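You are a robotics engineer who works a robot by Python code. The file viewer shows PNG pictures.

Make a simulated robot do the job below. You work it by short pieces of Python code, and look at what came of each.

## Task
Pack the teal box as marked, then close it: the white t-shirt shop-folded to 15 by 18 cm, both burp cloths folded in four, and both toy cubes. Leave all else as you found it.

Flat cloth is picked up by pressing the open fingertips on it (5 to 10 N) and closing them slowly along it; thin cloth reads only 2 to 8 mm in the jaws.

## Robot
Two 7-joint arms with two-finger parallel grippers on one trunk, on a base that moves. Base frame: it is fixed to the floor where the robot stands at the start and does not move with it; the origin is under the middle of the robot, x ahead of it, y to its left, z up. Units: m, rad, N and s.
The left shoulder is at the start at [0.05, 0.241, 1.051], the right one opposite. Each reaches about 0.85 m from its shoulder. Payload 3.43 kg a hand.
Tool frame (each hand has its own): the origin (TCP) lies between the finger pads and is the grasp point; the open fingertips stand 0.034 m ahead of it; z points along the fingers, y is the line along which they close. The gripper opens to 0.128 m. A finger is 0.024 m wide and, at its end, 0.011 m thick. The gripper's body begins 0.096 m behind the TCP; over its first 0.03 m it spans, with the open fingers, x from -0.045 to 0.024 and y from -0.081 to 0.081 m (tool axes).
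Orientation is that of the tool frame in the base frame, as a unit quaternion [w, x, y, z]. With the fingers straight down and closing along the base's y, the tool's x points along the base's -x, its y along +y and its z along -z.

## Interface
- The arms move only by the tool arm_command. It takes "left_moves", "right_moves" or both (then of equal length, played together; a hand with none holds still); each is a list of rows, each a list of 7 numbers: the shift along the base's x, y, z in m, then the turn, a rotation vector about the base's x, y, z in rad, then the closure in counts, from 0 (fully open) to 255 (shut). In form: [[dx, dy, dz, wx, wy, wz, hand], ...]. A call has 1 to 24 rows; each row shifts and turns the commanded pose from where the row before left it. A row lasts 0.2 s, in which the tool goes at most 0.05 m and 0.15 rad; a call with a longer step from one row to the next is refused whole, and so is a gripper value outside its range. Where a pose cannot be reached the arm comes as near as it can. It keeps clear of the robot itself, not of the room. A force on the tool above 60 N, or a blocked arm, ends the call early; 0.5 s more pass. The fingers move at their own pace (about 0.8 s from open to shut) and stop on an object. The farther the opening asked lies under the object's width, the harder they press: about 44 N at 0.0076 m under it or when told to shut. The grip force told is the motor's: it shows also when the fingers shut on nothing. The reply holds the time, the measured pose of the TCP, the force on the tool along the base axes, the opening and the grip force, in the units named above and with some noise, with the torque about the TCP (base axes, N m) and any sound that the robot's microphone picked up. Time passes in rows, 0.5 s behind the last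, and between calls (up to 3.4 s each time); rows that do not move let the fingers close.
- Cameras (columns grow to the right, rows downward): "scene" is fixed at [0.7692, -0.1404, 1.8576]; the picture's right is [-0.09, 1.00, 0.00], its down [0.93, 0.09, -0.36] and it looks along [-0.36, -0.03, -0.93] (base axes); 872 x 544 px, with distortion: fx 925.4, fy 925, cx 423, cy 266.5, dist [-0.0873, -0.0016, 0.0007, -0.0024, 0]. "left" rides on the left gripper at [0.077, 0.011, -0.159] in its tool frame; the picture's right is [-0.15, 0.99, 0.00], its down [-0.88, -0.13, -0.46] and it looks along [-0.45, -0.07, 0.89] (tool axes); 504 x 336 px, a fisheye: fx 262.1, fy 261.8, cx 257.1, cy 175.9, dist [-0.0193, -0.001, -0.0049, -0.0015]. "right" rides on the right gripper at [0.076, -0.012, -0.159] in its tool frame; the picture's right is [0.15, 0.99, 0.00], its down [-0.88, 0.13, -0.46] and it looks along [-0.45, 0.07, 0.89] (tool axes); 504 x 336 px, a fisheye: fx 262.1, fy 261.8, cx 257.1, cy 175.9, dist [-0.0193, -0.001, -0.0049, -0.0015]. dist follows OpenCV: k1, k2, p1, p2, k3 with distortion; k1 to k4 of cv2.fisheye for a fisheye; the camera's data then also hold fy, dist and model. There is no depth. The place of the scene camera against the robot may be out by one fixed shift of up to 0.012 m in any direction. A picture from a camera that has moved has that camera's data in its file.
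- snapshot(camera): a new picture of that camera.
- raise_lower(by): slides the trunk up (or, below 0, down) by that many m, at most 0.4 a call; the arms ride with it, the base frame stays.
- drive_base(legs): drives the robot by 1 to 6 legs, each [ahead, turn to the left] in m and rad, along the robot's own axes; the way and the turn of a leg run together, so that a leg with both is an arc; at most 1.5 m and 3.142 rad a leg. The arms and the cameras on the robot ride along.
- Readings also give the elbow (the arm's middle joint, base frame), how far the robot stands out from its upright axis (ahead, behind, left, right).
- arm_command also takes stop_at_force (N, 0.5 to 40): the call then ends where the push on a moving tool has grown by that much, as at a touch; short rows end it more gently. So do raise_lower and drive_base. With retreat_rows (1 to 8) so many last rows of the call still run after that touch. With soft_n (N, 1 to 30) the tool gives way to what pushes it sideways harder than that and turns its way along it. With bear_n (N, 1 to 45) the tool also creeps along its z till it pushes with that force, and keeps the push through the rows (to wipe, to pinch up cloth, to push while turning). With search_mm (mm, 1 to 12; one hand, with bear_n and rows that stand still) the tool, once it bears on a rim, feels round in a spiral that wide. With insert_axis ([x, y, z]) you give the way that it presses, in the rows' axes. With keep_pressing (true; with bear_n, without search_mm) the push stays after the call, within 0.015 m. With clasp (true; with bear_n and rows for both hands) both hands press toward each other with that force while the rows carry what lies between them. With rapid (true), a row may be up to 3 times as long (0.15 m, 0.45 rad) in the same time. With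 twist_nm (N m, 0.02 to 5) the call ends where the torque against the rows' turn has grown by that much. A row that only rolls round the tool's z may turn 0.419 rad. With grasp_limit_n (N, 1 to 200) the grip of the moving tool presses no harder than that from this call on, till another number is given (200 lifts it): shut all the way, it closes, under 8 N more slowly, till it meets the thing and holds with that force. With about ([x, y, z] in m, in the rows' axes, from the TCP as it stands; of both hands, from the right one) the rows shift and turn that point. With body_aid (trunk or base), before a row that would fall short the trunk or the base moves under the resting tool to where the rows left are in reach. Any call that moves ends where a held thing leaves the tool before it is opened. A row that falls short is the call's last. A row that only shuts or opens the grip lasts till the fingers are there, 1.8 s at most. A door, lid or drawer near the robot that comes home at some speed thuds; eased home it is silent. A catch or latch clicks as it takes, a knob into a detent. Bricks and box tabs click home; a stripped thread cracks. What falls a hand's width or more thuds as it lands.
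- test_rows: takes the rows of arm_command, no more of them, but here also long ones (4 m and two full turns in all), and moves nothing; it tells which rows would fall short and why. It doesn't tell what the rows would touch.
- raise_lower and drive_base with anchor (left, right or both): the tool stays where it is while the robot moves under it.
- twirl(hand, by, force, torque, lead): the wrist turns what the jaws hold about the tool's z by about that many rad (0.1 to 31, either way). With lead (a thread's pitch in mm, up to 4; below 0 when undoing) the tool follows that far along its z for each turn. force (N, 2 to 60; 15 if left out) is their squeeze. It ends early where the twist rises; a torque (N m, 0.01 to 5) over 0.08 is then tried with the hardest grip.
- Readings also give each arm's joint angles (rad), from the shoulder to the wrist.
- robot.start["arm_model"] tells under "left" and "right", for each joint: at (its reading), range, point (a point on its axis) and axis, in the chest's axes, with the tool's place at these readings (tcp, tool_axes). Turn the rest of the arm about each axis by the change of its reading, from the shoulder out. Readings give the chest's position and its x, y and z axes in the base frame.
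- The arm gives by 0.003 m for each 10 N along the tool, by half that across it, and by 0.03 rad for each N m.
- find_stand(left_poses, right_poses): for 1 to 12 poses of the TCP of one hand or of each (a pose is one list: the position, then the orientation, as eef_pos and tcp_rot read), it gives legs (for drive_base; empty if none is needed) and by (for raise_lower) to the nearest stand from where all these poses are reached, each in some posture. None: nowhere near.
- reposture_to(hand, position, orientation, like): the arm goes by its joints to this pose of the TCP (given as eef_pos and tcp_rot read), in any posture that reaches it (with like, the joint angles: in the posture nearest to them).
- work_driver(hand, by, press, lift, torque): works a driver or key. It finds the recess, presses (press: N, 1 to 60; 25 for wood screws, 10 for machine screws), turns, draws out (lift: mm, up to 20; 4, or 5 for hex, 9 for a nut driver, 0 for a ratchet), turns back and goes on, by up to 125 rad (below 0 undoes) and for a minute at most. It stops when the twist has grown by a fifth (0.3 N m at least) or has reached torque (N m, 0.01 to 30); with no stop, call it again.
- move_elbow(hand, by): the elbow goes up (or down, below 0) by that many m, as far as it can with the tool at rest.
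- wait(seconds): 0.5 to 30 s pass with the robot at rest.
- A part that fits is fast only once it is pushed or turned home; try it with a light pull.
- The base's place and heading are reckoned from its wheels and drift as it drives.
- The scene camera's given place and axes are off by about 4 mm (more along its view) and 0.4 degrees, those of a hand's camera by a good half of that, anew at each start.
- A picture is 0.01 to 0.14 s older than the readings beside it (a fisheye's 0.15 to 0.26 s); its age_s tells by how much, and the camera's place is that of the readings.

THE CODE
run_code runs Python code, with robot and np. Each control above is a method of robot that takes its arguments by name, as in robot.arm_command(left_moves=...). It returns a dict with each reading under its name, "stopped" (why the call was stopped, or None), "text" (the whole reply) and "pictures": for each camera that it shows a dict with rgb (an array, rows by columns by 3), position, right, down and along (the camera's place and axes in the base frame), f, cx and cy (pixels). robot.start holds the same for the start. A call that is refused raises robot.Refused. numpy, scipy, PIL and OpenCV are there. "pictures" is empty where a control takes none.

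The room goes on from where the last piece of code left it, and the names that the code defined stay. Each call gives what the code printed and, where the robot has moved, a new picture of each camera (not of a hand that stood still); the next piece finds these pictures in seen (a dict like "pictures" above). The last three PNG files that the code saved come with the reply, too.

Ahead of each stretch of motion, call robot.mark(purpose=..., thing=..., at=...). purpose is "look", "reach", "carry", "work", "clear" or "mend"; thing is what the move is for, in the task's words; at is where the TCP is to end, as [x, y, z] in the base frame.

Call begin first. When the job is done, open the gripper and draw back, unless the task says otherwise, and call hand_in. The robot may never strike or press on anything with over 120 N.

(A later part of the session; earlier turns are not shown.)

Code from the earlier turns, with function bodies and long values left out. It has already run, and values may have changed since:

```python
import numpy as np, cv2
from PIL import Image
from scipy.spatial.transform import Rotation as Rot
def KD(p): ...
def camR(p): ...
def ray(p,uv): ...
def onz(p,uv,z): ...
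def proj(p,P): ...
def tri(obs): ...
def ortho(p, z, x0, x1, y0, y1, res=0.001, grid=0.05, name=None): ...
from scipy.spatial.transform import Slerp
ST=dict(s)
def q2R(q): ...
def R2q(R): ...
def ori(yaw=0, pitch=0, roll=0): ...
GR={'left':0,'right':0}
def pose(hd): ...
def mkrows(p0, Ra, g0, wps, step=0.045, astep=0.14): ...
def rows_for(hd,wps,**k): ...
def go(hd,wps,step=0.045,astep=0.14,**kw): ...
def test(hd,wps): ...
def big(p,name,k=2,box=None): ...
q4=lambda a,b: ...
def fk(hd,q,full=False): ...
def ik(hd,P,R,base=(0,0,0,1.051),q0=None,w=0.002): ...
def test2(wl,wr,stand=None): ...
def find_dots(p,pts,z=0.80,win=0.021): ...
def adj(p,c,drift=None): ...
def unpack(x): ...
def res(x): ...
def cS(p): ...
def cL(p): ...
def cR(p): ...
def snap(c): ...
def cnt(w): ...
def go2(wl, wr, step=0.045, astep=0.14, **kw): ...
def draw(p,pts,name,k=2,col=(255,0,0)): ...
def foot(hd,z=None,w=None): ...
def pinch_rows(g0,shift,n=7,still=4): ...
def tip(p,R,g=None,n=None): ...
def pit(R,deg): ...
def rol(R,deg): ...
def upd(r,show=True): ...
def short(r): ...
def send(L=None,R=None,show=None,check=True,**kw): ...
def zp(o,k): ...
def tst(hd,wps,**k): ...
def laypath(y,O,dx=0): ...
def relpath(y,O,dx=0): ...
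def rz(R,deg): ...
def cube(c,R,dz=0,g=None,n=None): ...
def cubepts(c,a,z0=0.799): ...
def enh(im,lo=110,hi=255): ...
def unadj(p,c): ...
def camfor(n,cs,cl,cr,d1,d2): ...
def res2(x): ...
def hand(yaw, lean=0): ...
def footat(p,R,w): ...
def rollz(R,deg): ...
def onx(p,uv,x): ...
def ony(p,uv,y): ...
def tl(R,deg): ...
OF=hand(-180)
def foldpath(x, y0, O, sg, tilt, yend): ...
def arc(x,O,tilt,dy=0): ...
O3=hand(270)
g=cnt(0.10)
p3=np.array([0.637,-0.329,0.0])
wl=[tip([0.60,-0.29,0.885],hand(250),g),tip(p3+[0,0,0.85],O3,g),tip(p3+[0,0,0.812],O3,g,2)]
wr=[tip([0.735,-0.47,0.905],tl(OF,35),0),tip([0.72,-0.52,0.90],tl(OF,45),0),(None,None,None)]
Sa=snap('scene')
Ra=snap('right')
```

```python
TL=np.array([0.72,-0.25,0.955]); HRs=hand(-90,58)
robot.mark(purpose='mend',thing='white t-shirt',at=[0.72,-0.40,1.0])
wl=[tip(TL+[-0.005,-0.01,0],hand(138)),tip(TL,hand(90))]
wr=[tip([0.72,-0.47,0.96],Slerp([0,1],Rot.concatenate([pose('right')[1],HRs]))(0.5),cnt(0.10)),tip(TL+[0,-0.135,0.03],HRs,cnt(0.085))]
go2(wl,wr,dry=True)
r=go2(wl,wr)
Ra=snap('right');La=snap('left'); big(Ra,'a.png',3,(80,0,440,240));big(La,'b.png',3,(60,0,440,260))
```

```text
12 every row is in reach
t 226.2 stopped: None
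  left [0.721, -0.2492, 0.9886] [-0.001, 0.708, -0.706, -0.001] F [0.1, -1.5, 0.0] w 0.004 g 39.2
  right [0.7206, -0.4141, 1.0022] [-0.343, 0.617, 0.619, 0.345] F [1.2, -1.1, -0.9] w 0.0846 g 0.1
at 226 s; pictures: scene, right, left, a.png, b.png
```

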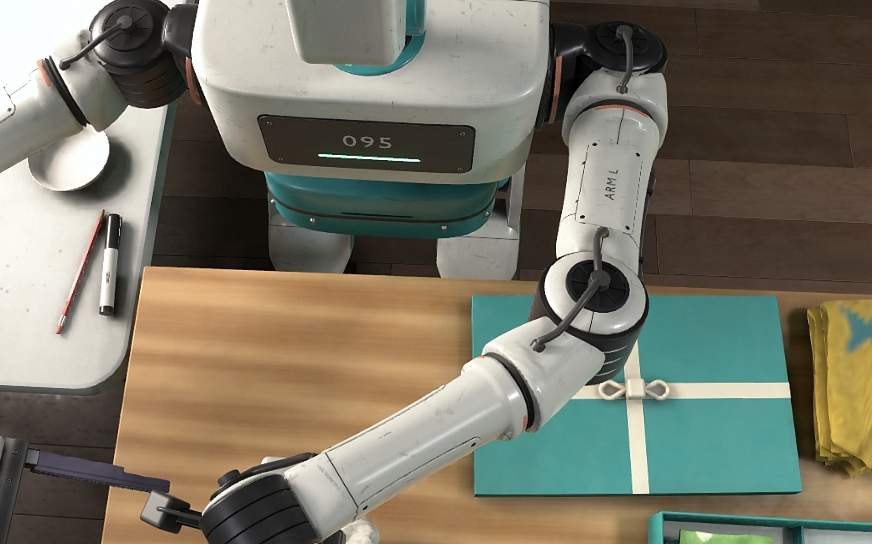

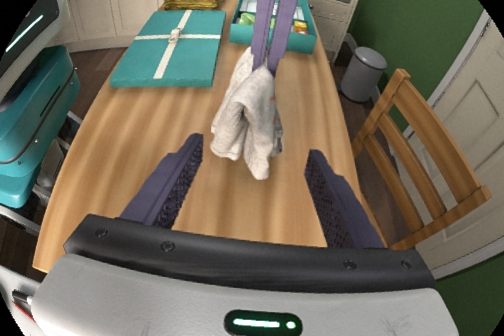

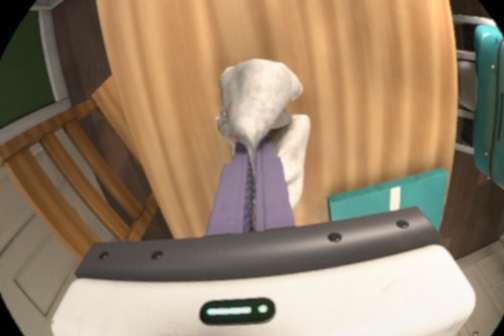

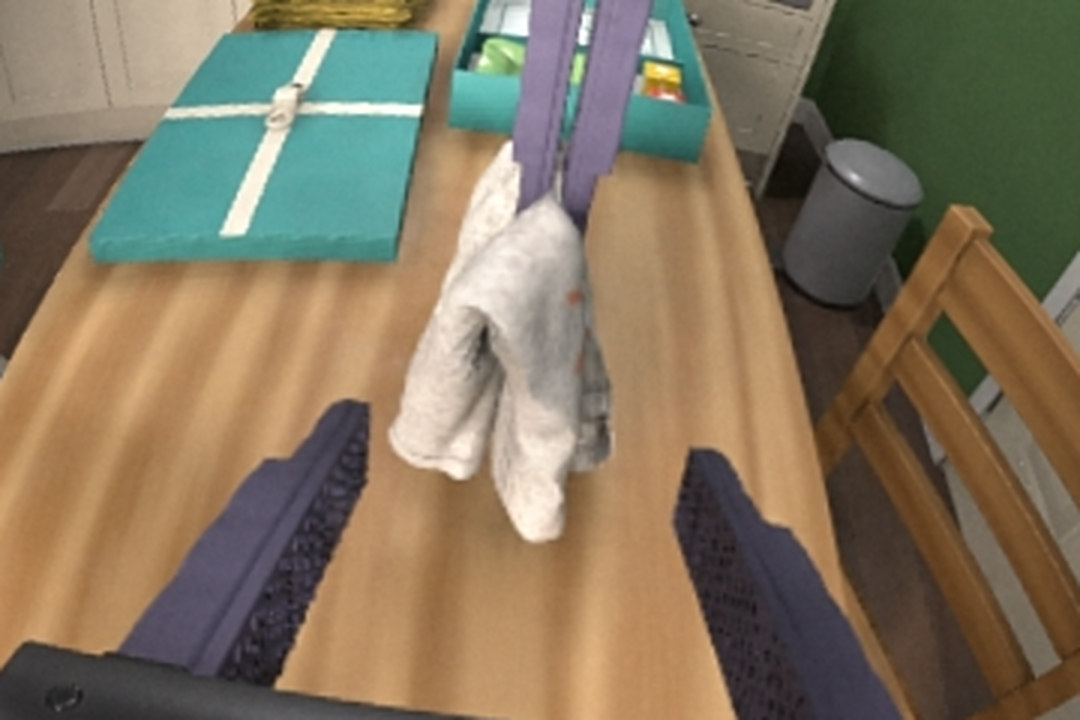

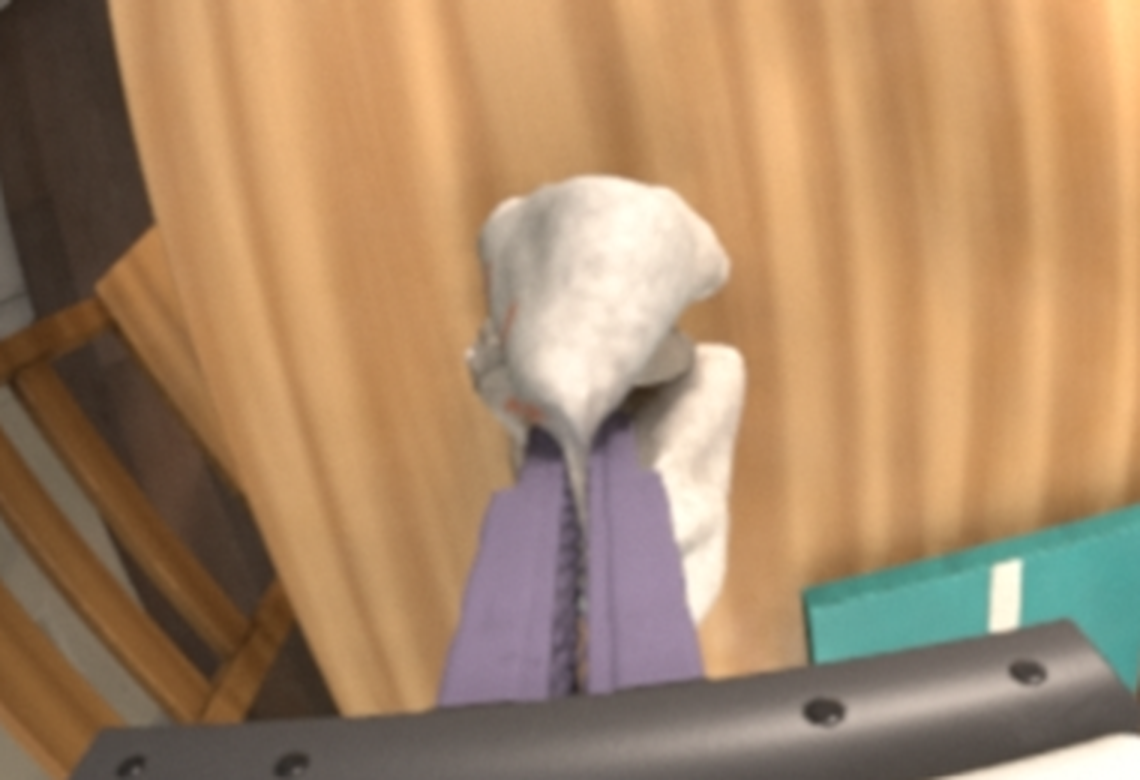

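```python
ur=zp((80,0),3); ul=zp((60,0),3)
print('corner',tri([(Ra,ur(480,303)),(La,ul(605,180))]))
print('ray mark',tri([(Ra,ur(574,297)),(La,ul(510,318))]))
print('shoulder',tri([(Ra,ur(540,540)),(La,ul(505,205))]))
print('hem',tri([(Ra,ur(392,440)),(La,ul(725,268))]))
print('collar tip',tri([(Ra,ur(610,440)),(La,ul(470,357))]))
print('ridge at jaws',ony(Ra,[ur(553,195),ur(558,150)],-0.264))
print('other wing top',ony(Ra,[ur(508,145)],-0.19),ony(Ra,[ur(508,145)],-0.21))
```

```text
corner (array([ 0.7024, -0.3218,  0.9821]), [0.002, 0.002])
ray mark (array([ 0.7325, -0.2907,  0.9632]), [0.0004, 0.0004])
shoulder (array([ 0.7429, -0.313 ,  0.8247]), [0.002, 0.002])
hem (array([ 0.6608, -0.2762,  0.8402]), [0.0004, 0.0004])
collar tip (array([ 0.7711, -0.2523,  0.834 ]), [0.0016, 0.0016])
ridge at jaws [[ 0.7196 -0.264   0.9892]
 [ 0.7185 -0.264   1.0094]]
other wing top [[ 0.6981 -0.19    0.9641]] [[ 0.6988 -0.21    0.9761]]
at 226 s; pictures: none, as the robot has not moved
```

```python
TR=np.array([0.709,-0.291,0.955]); ax=HRs.apply([0,0,1])
w=[tip(TR-ax*0.06,HRs),tip(TR,HRs,None,3)]
print(tst('right',w+[(None,None,255),tip([0.719,-0.294,0.963],HRs)]))
robot.mark(purpose='mend',thing='white t-shirt',at=[float(v) for v in w[1][0]])
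r=go('right',w,step=0.025)
Ra=snap('right');La=snap('left'); big(Ra,'a.png',3,(80,0,440,240));big(La,'b.png',3,(60,0,440,260))
```

```text
(6, 'every row is in reach')
t 228.7 stopped: None
  right [0.7083, -0.319, 0.9735] [-0.343, 0.617, 0.62, 0.342] F [1.5, 1.6, -0.7] w 0.0846 g 0.1
at 229 s; pictures: scene, right, a.png, b.png
```

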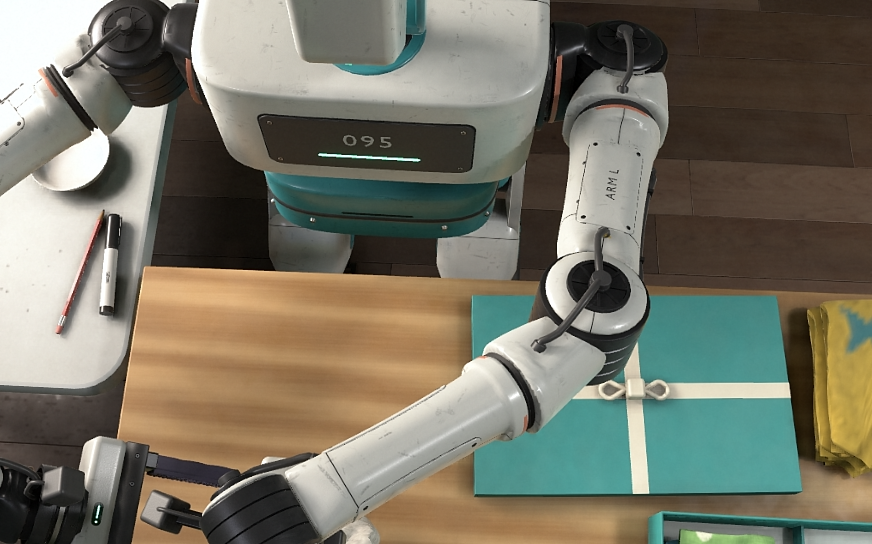

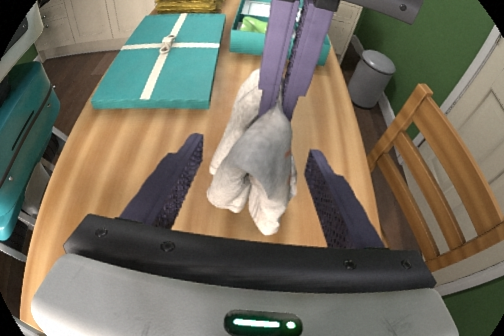

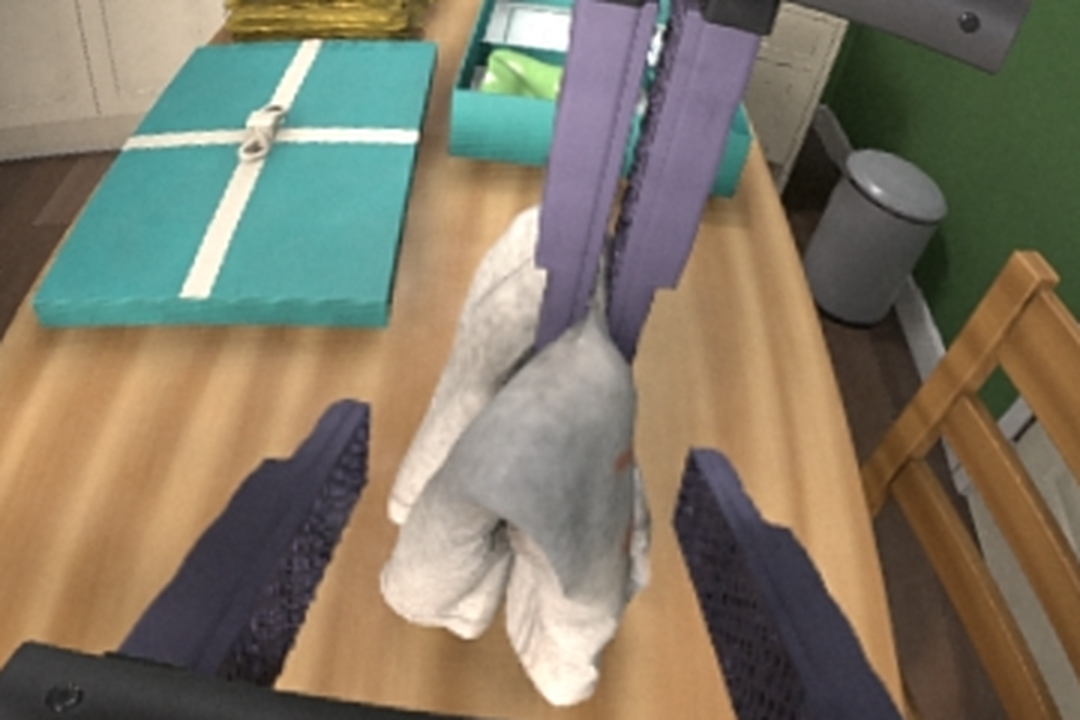

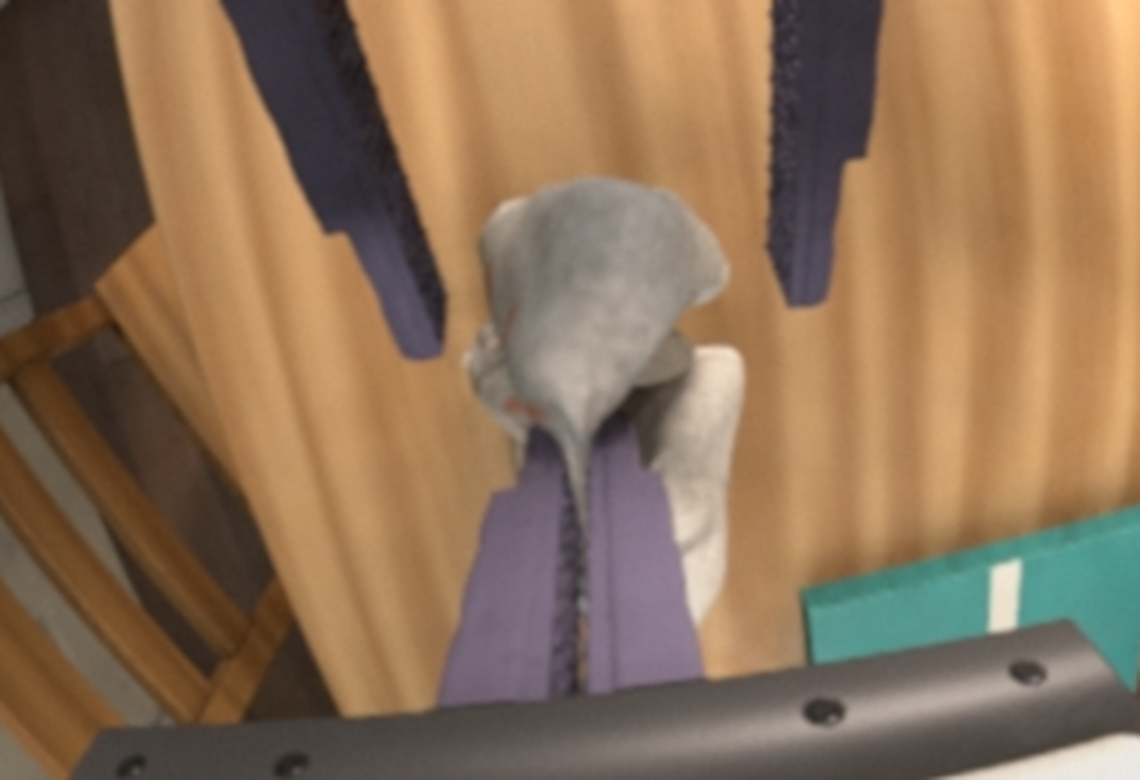

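```python
robot.mark(purpose='mend',thing='white t-shirt',at=[0.719,-0.322,0.981])
r=go('right',[tip([0.715,-0.291,0.955],HRs,255,8),(None,None,None,2)])
r=go('right',[tip([0.72,-0.293,0.963],HRs,None,2)])
Ra=snap('right');La=snap('left'); big(Ra,'a.png',3,(80,0,440,240));big(La,'b.png',3,(60,0,440,260))
```

```text
t 237.1 stopped: None
  right [0.7147, -0.3199, 0.9728] [-0.342, 0.621, 0.616, 0.343] F [0.2, 0.5, -0.8] w 0.0086 g 10.6
t 237.9 stopped: None
  right [0.72, -0.3224, 0.9806] [-0.344, 0.618, 0.619, 0.341] F [0.2, 1.2, -3.4] w 0.0086 g 10.2
at 238 s; pictures: scene, right, a.png, b.png
```

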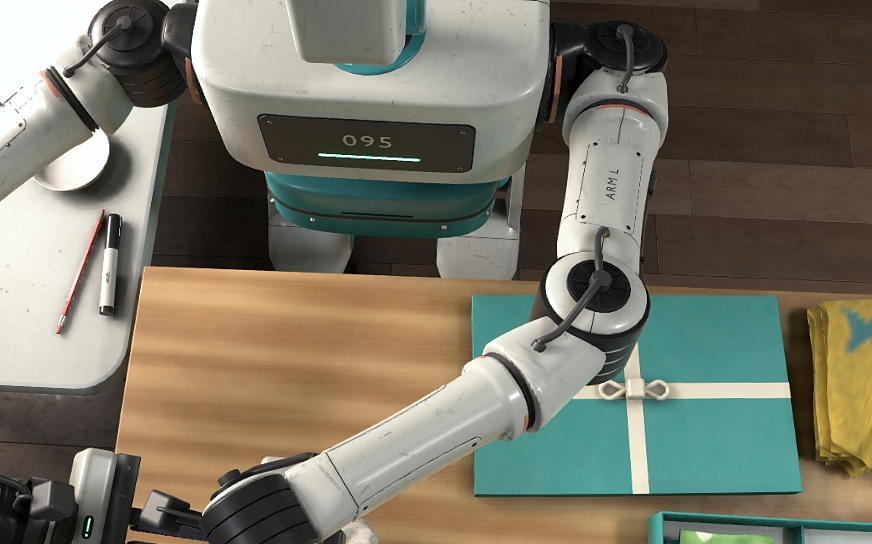

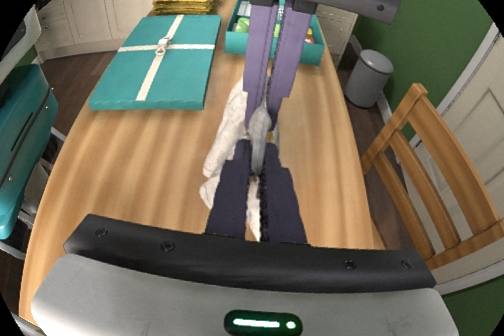

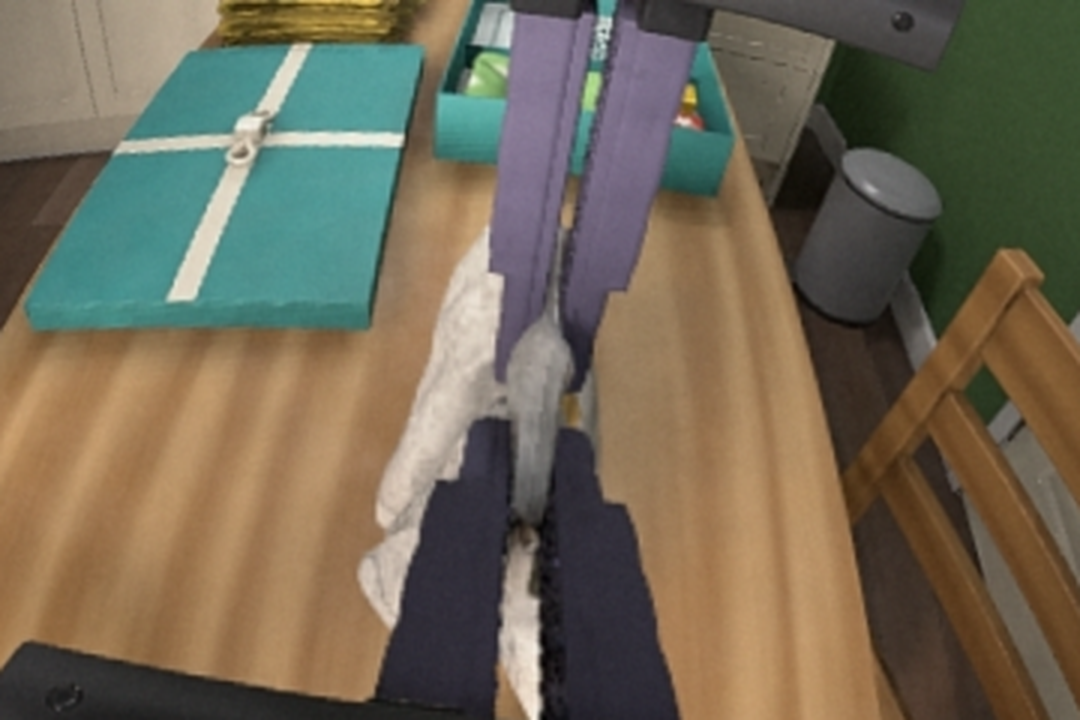

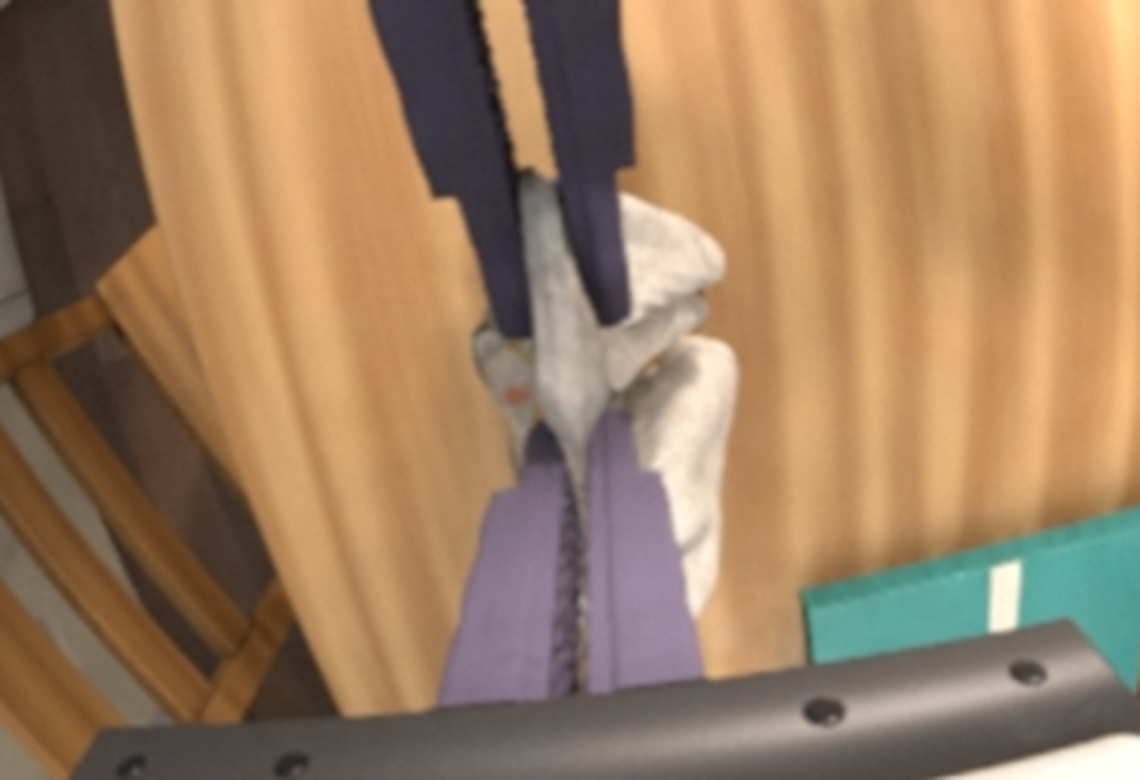

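```python
robot.mark(purpose='mend',thing='white t-shirt',at=[0.715,-0.18,0.965])
r=go2([tip(TL+[0,0,-0.018],hand(90))],[tip([0.72,-0.293,0.945],HRs)],step=0.01)
r=go('left',[tip(TL+[-0.003,0,-0.018],hand(90),cnt(0.09),3),(None,None,None,1),tip([0.712,-0.195,0.94],hand(90,25))],step=0.025)
Ra=snap('right');La=snap('left'); big(Ra,'a.png',3,(80,0,440,240));big(La,'b.png',3,(60,0,440,260));big(snap('scene'),'c.png',4,(200,420,450,544))
```

```text
t 238.9 stopped: None
  left [0.7204, -0.2502, 0.9706] [-0.001, -0.705, 0.709, 0.004] F [0.6, 0.3, 2.9] w 0.004 g 39.3
  right [0.7206, -0.3219, 0.9629] [-0.344, 0.618, 0.619, 0.341] F [0.8, 2.2, -1.3] w 0.0086 g 9.5
t 241.0 stopped: None
  left [0.7107, -0.1805, 0.9709] [0.15, 0.692, -0.689, 0.156] F [-0.8, -0.5, 0.7] w 0.0895 g 0.1
at 241 s; pictures: scene, right, left, a.png, b.png, c.png
```

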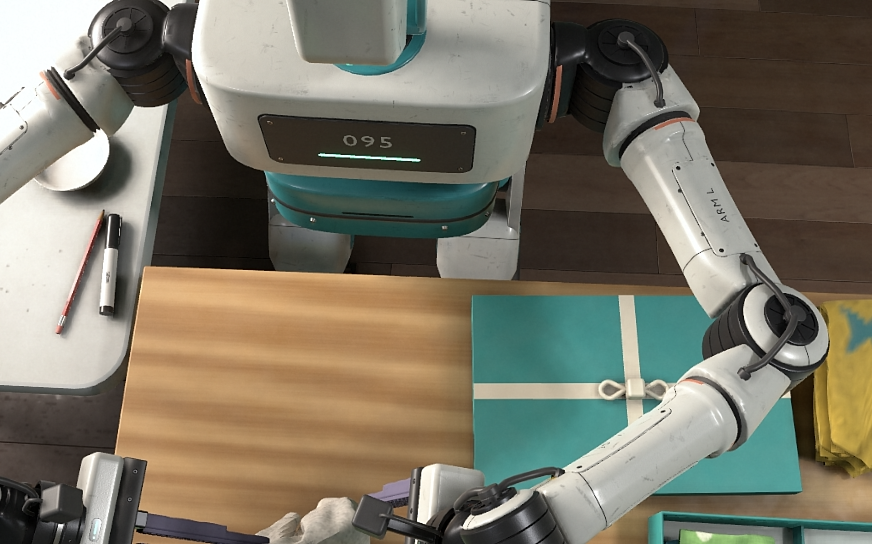

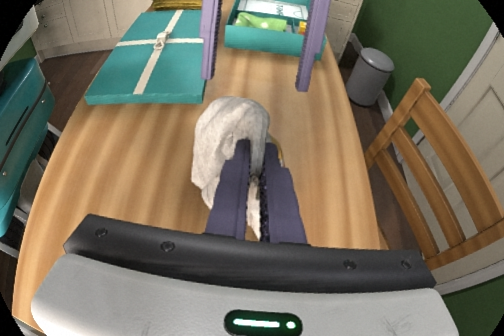

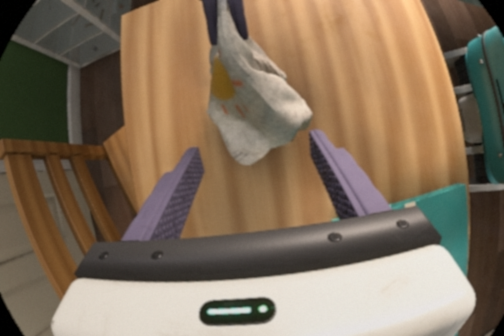

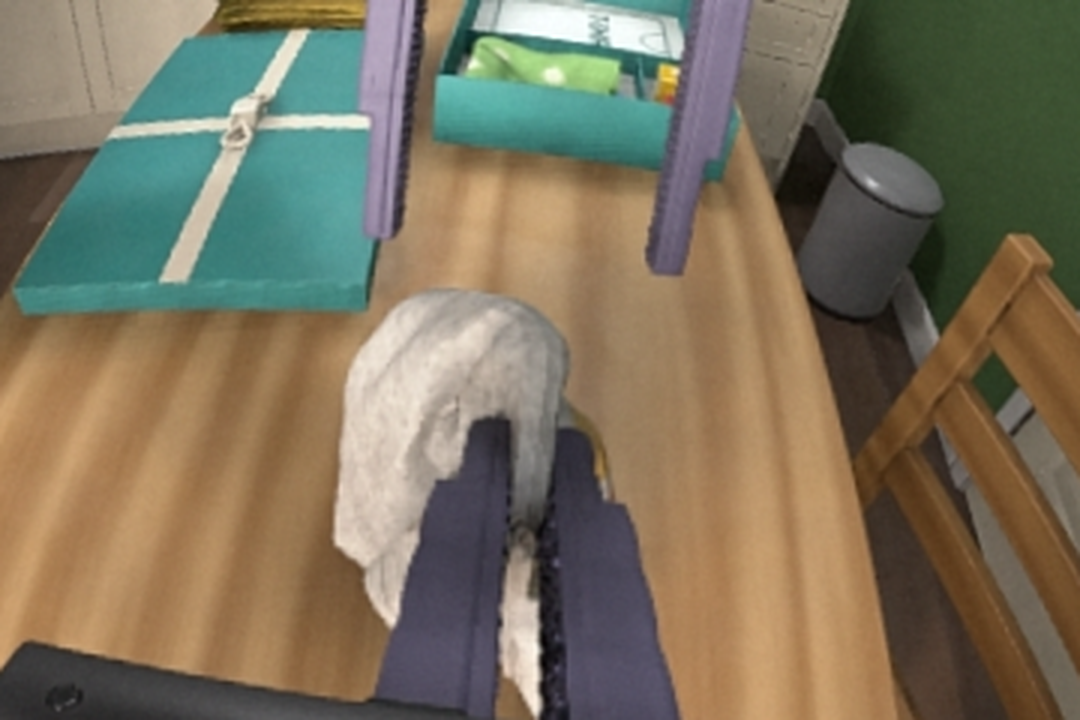

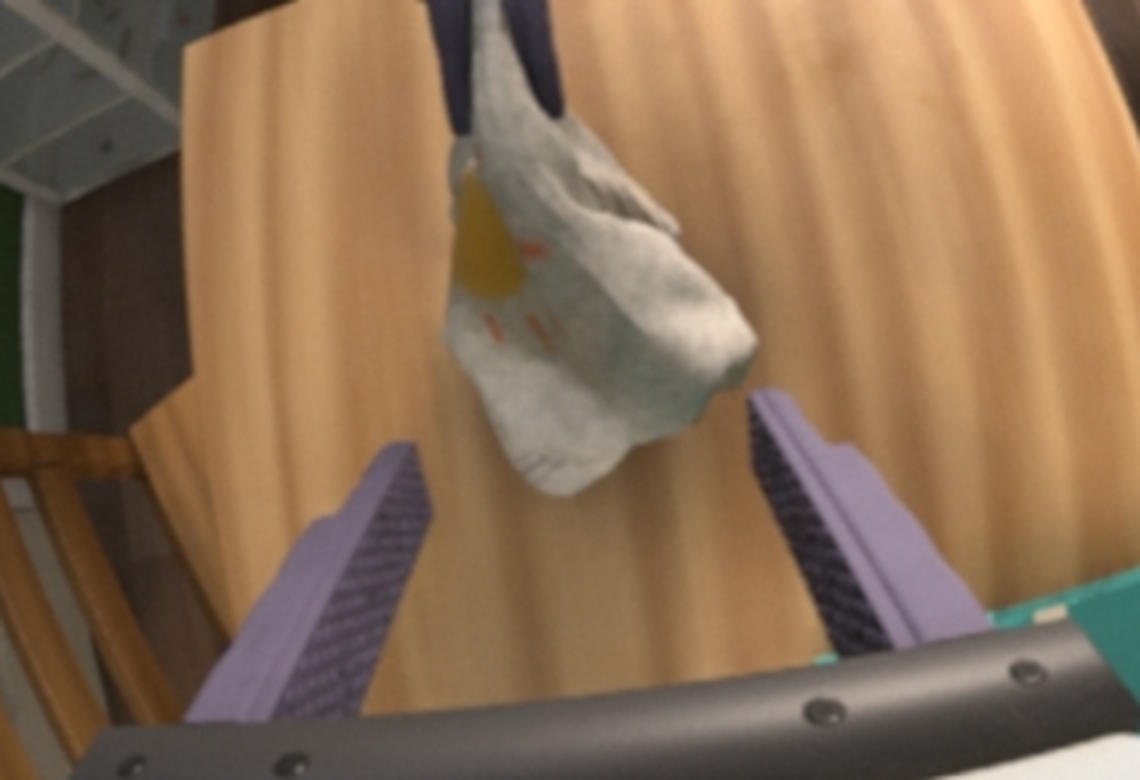

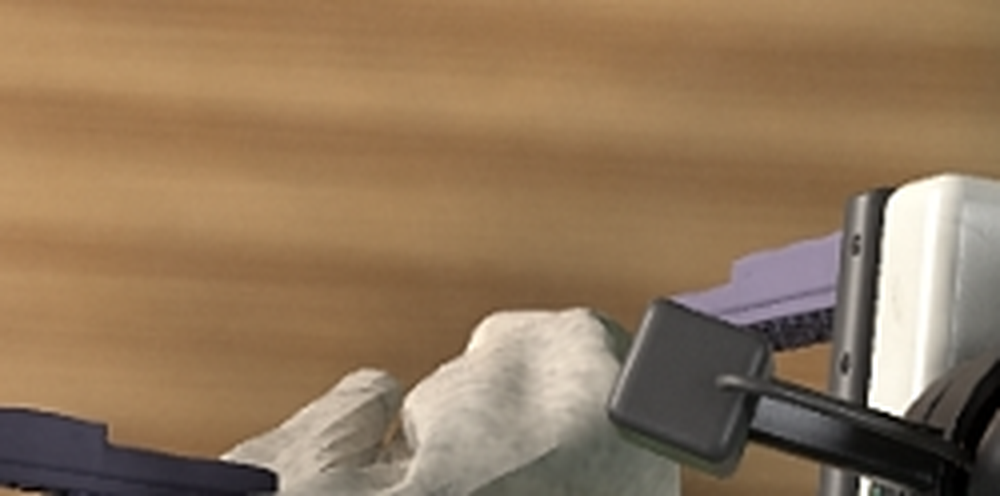

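```python
Sa=snap('scene')
cands={'corner':(700,400),'bulge':(750,345),'kink':(635,443),'shoulder':(555,490),'ridge':(645,340),'ridge2':(580,245)}
zs=np.array([0.82,0.85,0.88,0.90,0.92,0.94])
def epi(p,name,k,box):
    im=cv2.resize(p['rgb'][box[1]:box[3],box[0]:box[2]],None,fx=k,fy=k,interpolation=cv2.INTER_CUBIC).copy()
    for (n,c),col in zip(cands.items(),[(255,0,0),(0,0,255),(0,160,0),(255,0,255),(0,200,200),(255,140,0)]):
        P=np.array([onz(La,ul(*c),z)[0] for z in zs])
        for z,uv in zip(zs,proj(p,P)):
            q=(int((uv[0]-box[0]+.5)*k),int((uv[1]-box[1]+.5)*k)); cv2.circle(im,q,3,col,-1); cv2.putText(im,f'{z*100:.0f}',(q[0]+4,q[1]),0,0.35,col,1)
    Image.fromarray(im).save(name)
epi(Ra,'a.png',6,(170,70,310,230)); epi(Sa,'b.png',6,(240,460,420,544))
Image.fromarray(enh(cv2.resize(La['rgb'][0:180,180:340],None,fx=6,fy=6,interpolation=cv2.INTER_CUBIC),50,210)).save('c.png')
for n,c in cands.items(): print(n,np.array([onz(La,ul(*c),z)[0] for z in zs]).round(3).tolist())
```

```text
corner [[0.667, -0.219, 0.82], [0.669, -0.216, 0.85], [0.672, -0.212, 0.88], [0.673, -0.21, 0.9], [0.675, -0.208, 0.92], [0.677, -0.205, 0.94]]
bulge [[0.642, -0.24, 0.82], [0.646, -0.235, 0.85], [0.651, -0.23, 0.88], [0.654, -0.226, 0.9], [0.658, -0.223, 0.92], [0.661, -0.219, 0.94]]
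kink [[0.697, -0.204, 0.82], [0.696, -0.202, 0.85], [0.696, -0.2, 0.88], [0.696, -0.199, 0.9], [0.696, -0.197, 0.92], [0.696, -0.196, 0.94]]
shoulder [[0.733, -0.189, 0.82], [0.729, -0.188, 0.85], [0.726, -0.187, 0.88], [0.724, -0.187, 0.9], [0.721, -0.186, 0.92], [0.719, -0.186, 0.94]]
ridge [[0.686, -0.248, 0.82], [0.687, -0.242, 0.85], [0.688, -0.236, 0.88], [0.688, -0.232, 0.9], [0.689, -0.228, 0.92], [0.689, -0.224, 0.94]]
ridge2 [[0.709, -0.295, 0.82], [0.707, -0.285, 0.85], [0.706, -0.275, 0.88], [0.705, -0.268, 0.9], [0.704, -0.261, 0.92], [0.704, -0.254, 0.94]]
at 241 s; pictures: a.png, b.png, c.png
```

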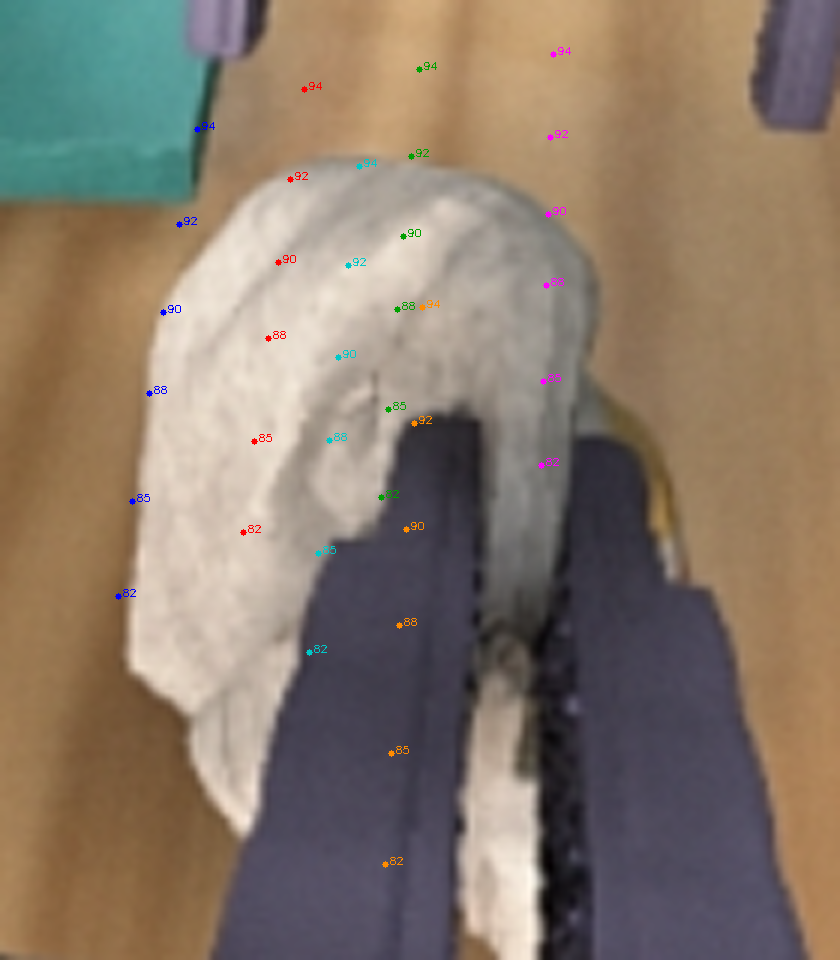

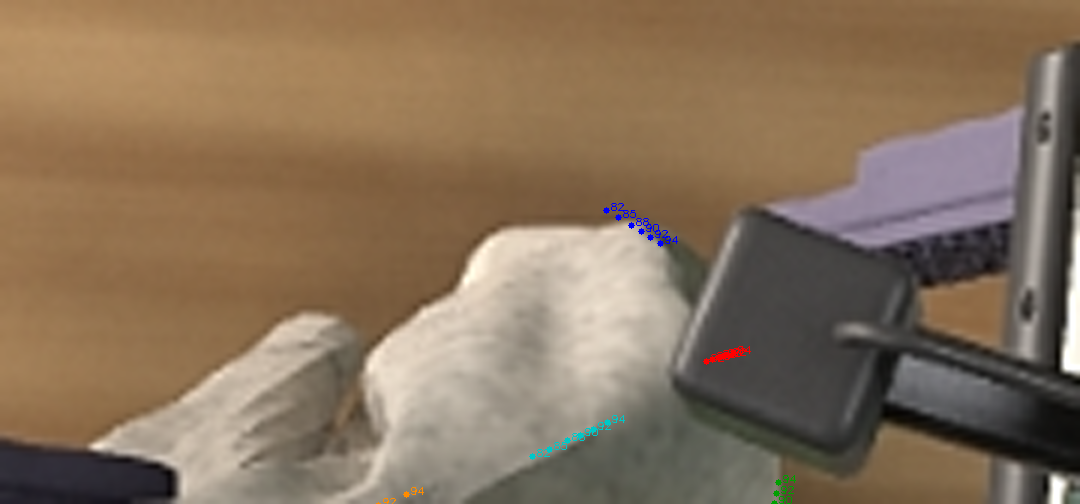

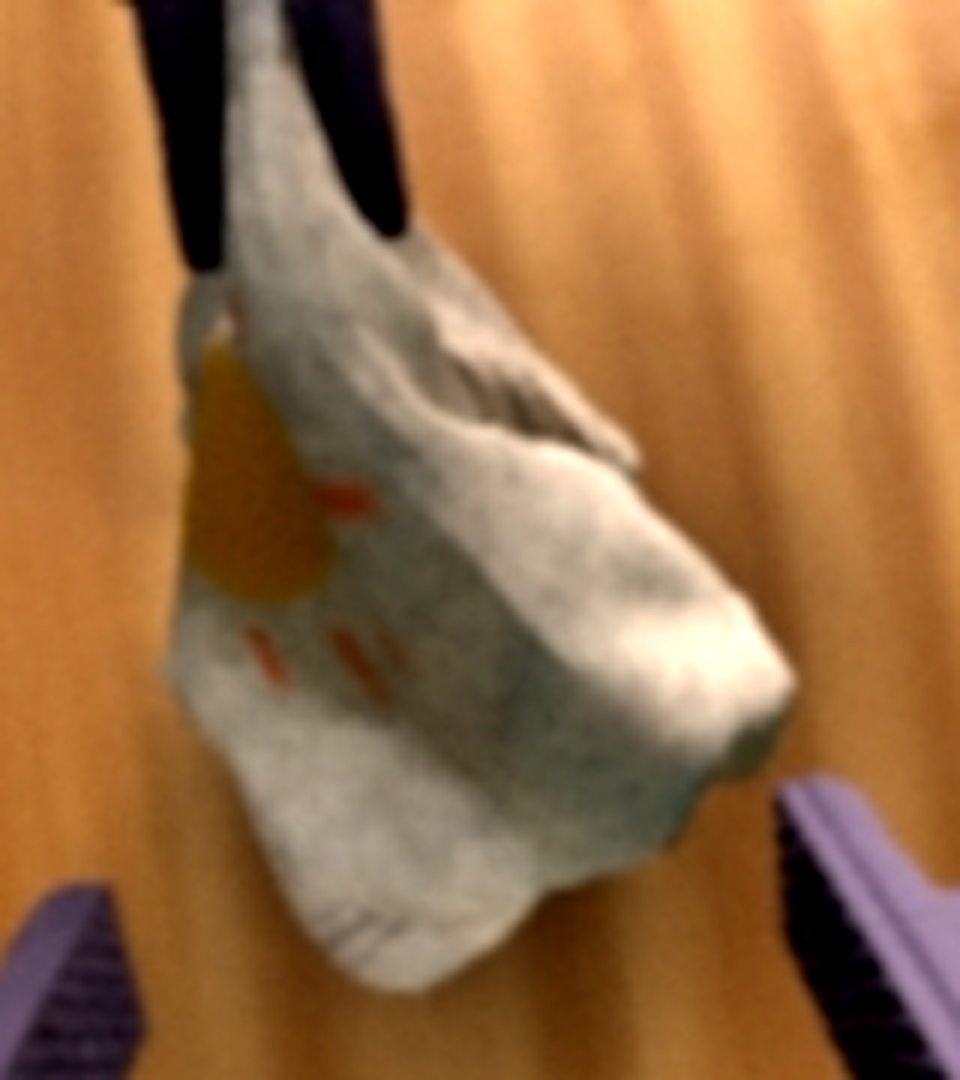

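```python
HLs=hand(120,50); axl=HLs.apply([0,0,1]); TLs=np.array([0.693,-0.235,0.903])
w=[tip(TLs-axl*0.055,HLs,cnt(0.11))]
robot.mark(purpose='mend',thing='white t-shirt',at=[float(v) for v in tip(TLs,HLs)[0]])
print(tst('left',w+[tip(TLs,HLs)]))
r=go('left',w,step=0.025)
Lb=snap('left'); draw(Lb,np.r_[footat(TLs,HLs,0.11),footat(TLs,HLs,0.0)[[0,4]],[[0.675,-0.208,0.92],[0.689,-0.224,0.938],[0.654,-0.226,0.90]]],'t.png',4)
Image.fromarray(enh(np.array(Image.open('t.png').crop((600,0,1500,850))),30,230)).save('a.png')
print(tri([(La,ul(750,345)),(Ra,(170+163/6,70+312/6))]))
```

```text
(7, 'every row is in reach')
t 242.4 stopped: None
  left [0.659, -0.1767, 0.9603] [0.213, 0.784, -0.453, 0.366] F [-0.5, 0.4, 1.6] w 0.1105 g 0.0
(array([ 0.6546, -0.2262,  0.8995]), [0.0003, 0.0003])
at 242 s; pictures: scene, left, a.png
```

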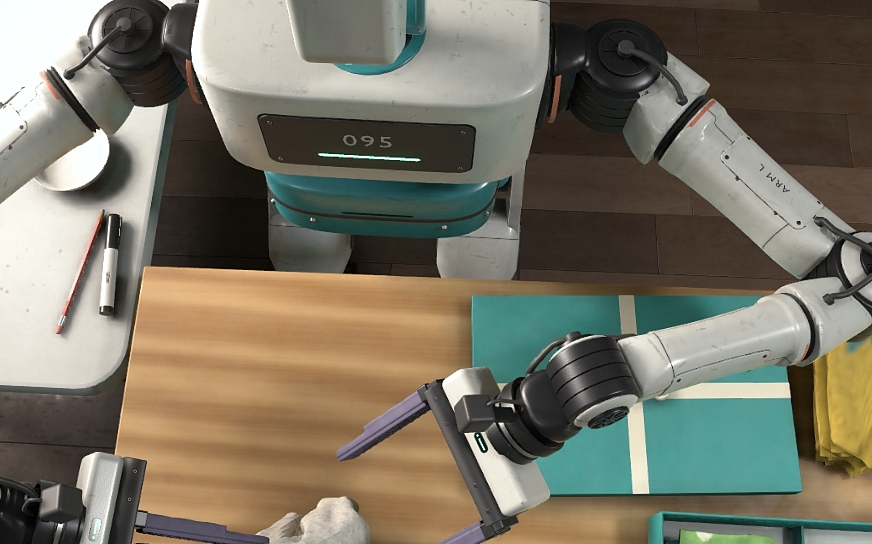

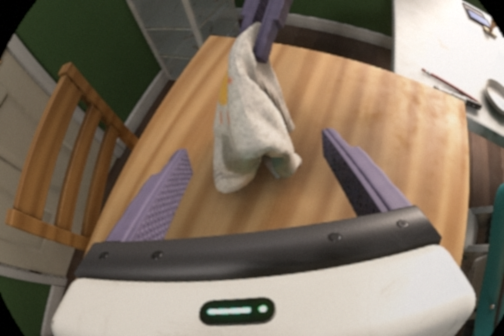

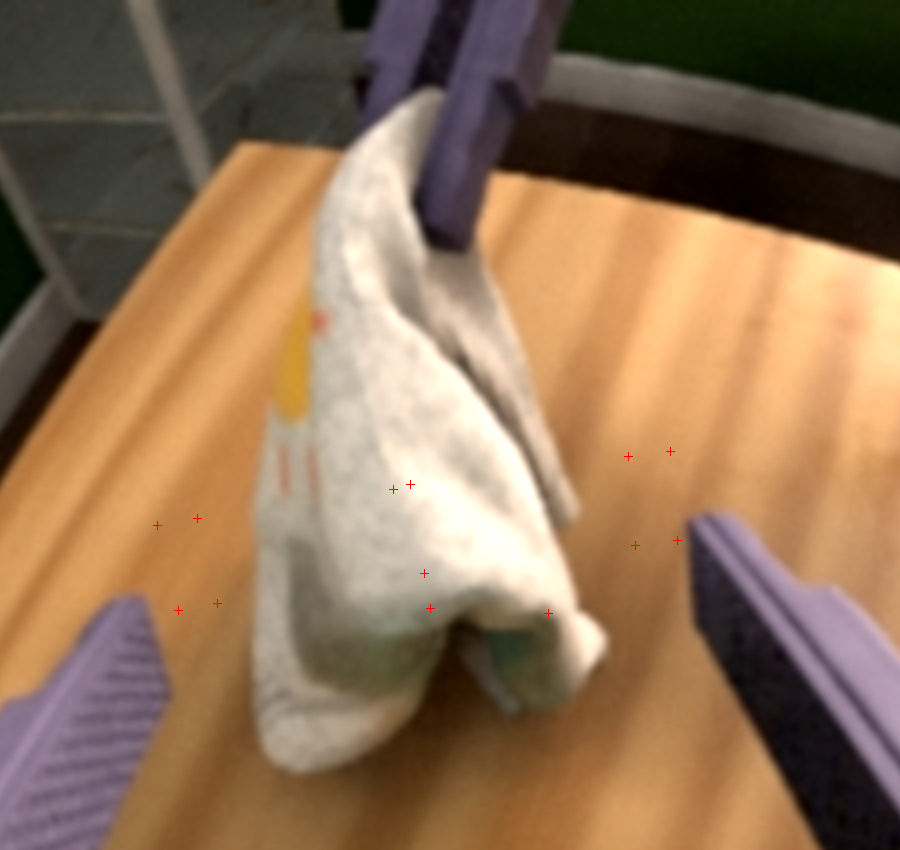

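```python
import inspect
print(ST.keys())
print(pose('left')[0],pose('right')[0])
pl=snap('left'); pr=snap('right'); ps=snap('scene')
big(pl,'l.png',2); big(pr,'r.png',2); big(ps,'s.png',1)
```

```text
dict_keys(['stopped', 'text', 'time_s', 'left_eef_pos', 'left_tcp_rot', 'left_ft_force', 'left_torque', 'left_width', 'left_grip_force', 'left_joint angles', 'left_elbow', 'right_eef_pos', 'right_tcp_rot', 'right_ft_force', 'right_torque', 'right_width', 'right_grip_force', 'right_joint angles', 'right_elbow', 'trunk travel left (down, up)', 'robot x, y, heading', 'stands out', 'chest position', 'chest axes', 'pictures', 'arm_model', "left joints allow a turn about the tool's z of", "right joints allow a turn about the tool's z of", 'left_mean force', 'right_mean force', 'right hand out of reach, approached as far as the arm can'])
[ 0.659  -0.1767  0.9603] [ 0.7205 -0.3221  0.9633]
at 242 s; pictures: l.png, r.png, s.png
```

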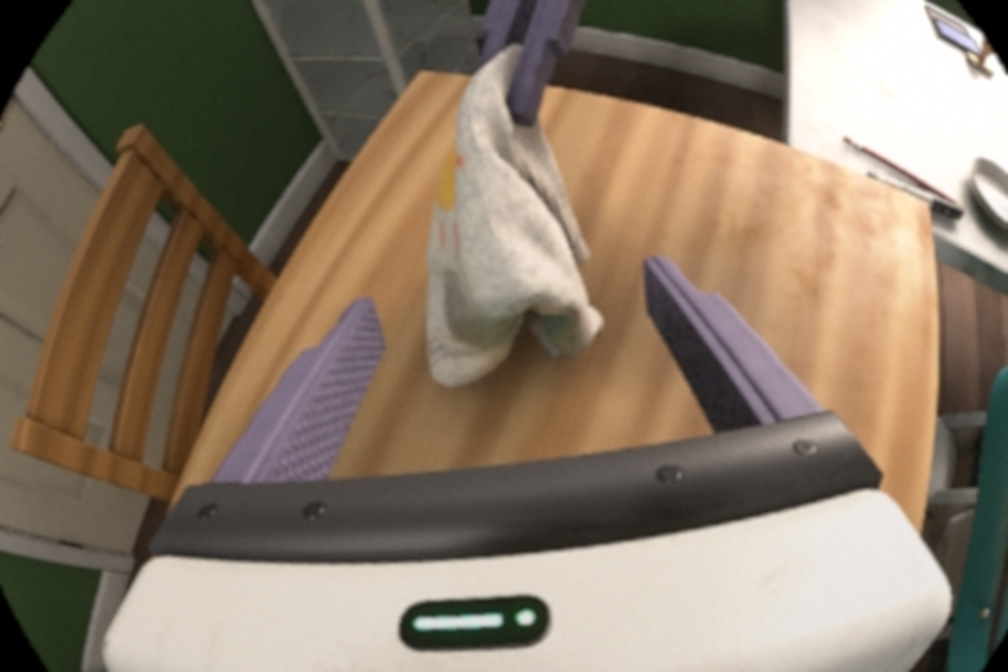

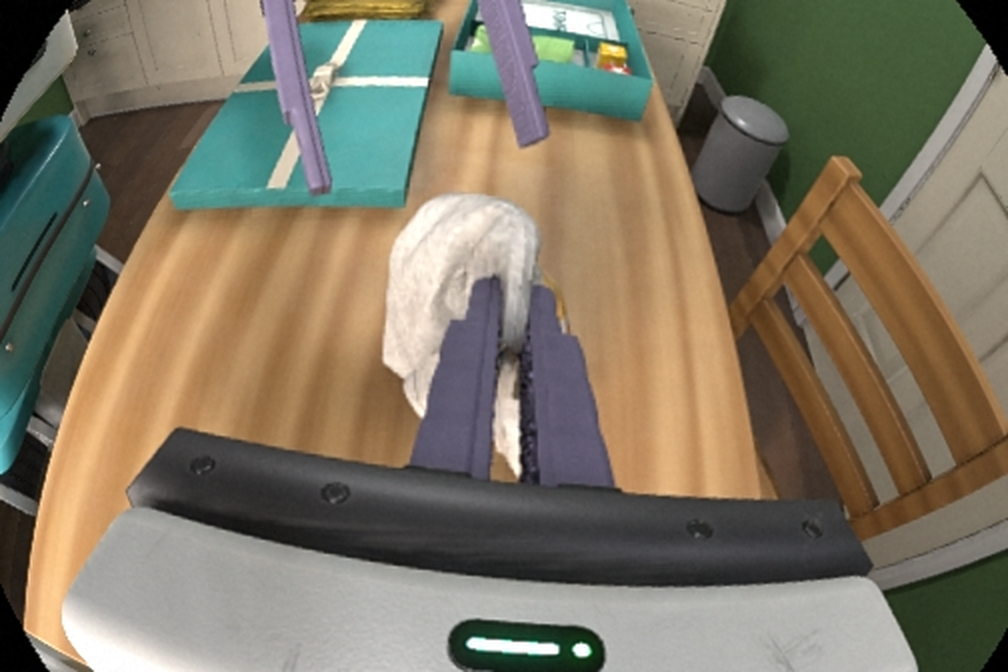

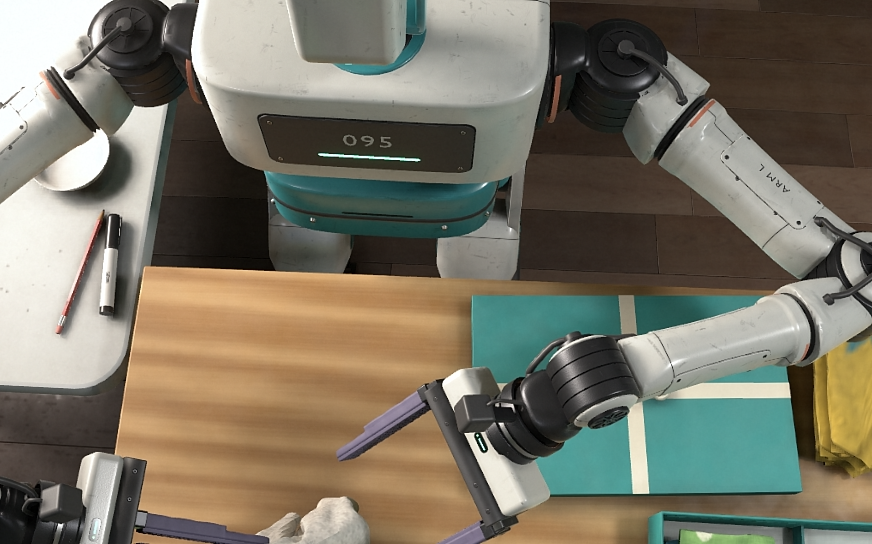

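```python
print(TLs,HLs.as_matrix().round(2))
M=HLs.as_matrix()
pts=[TLs,TLs+M[:,1]*0.055,TLs-M[:,1]*0.055,TLs-M[:,2]*0.034,[0.675,-0.208,0.92],[0.72,-0.293,0.945]]
draw(pl,pts,'l.png',2);draw(pr,pts,'r.png',2);draw(ps,pts,'s.png',2)
print(ST['left_width'],ST['right_width'],ST['right_grip_force'],GR)
```

```text
[ 0.693 -0.235  0.903] [[ 0.32 -0.87  0.38]
 [-0.56 -0.5  -0.66]
 [ 0.77  0.   -0.64]]
0.1105 0.0086 9.8 {'left': 36, 'right': 255}
at 242 s; pictures: l.png, r.png, s.png
```

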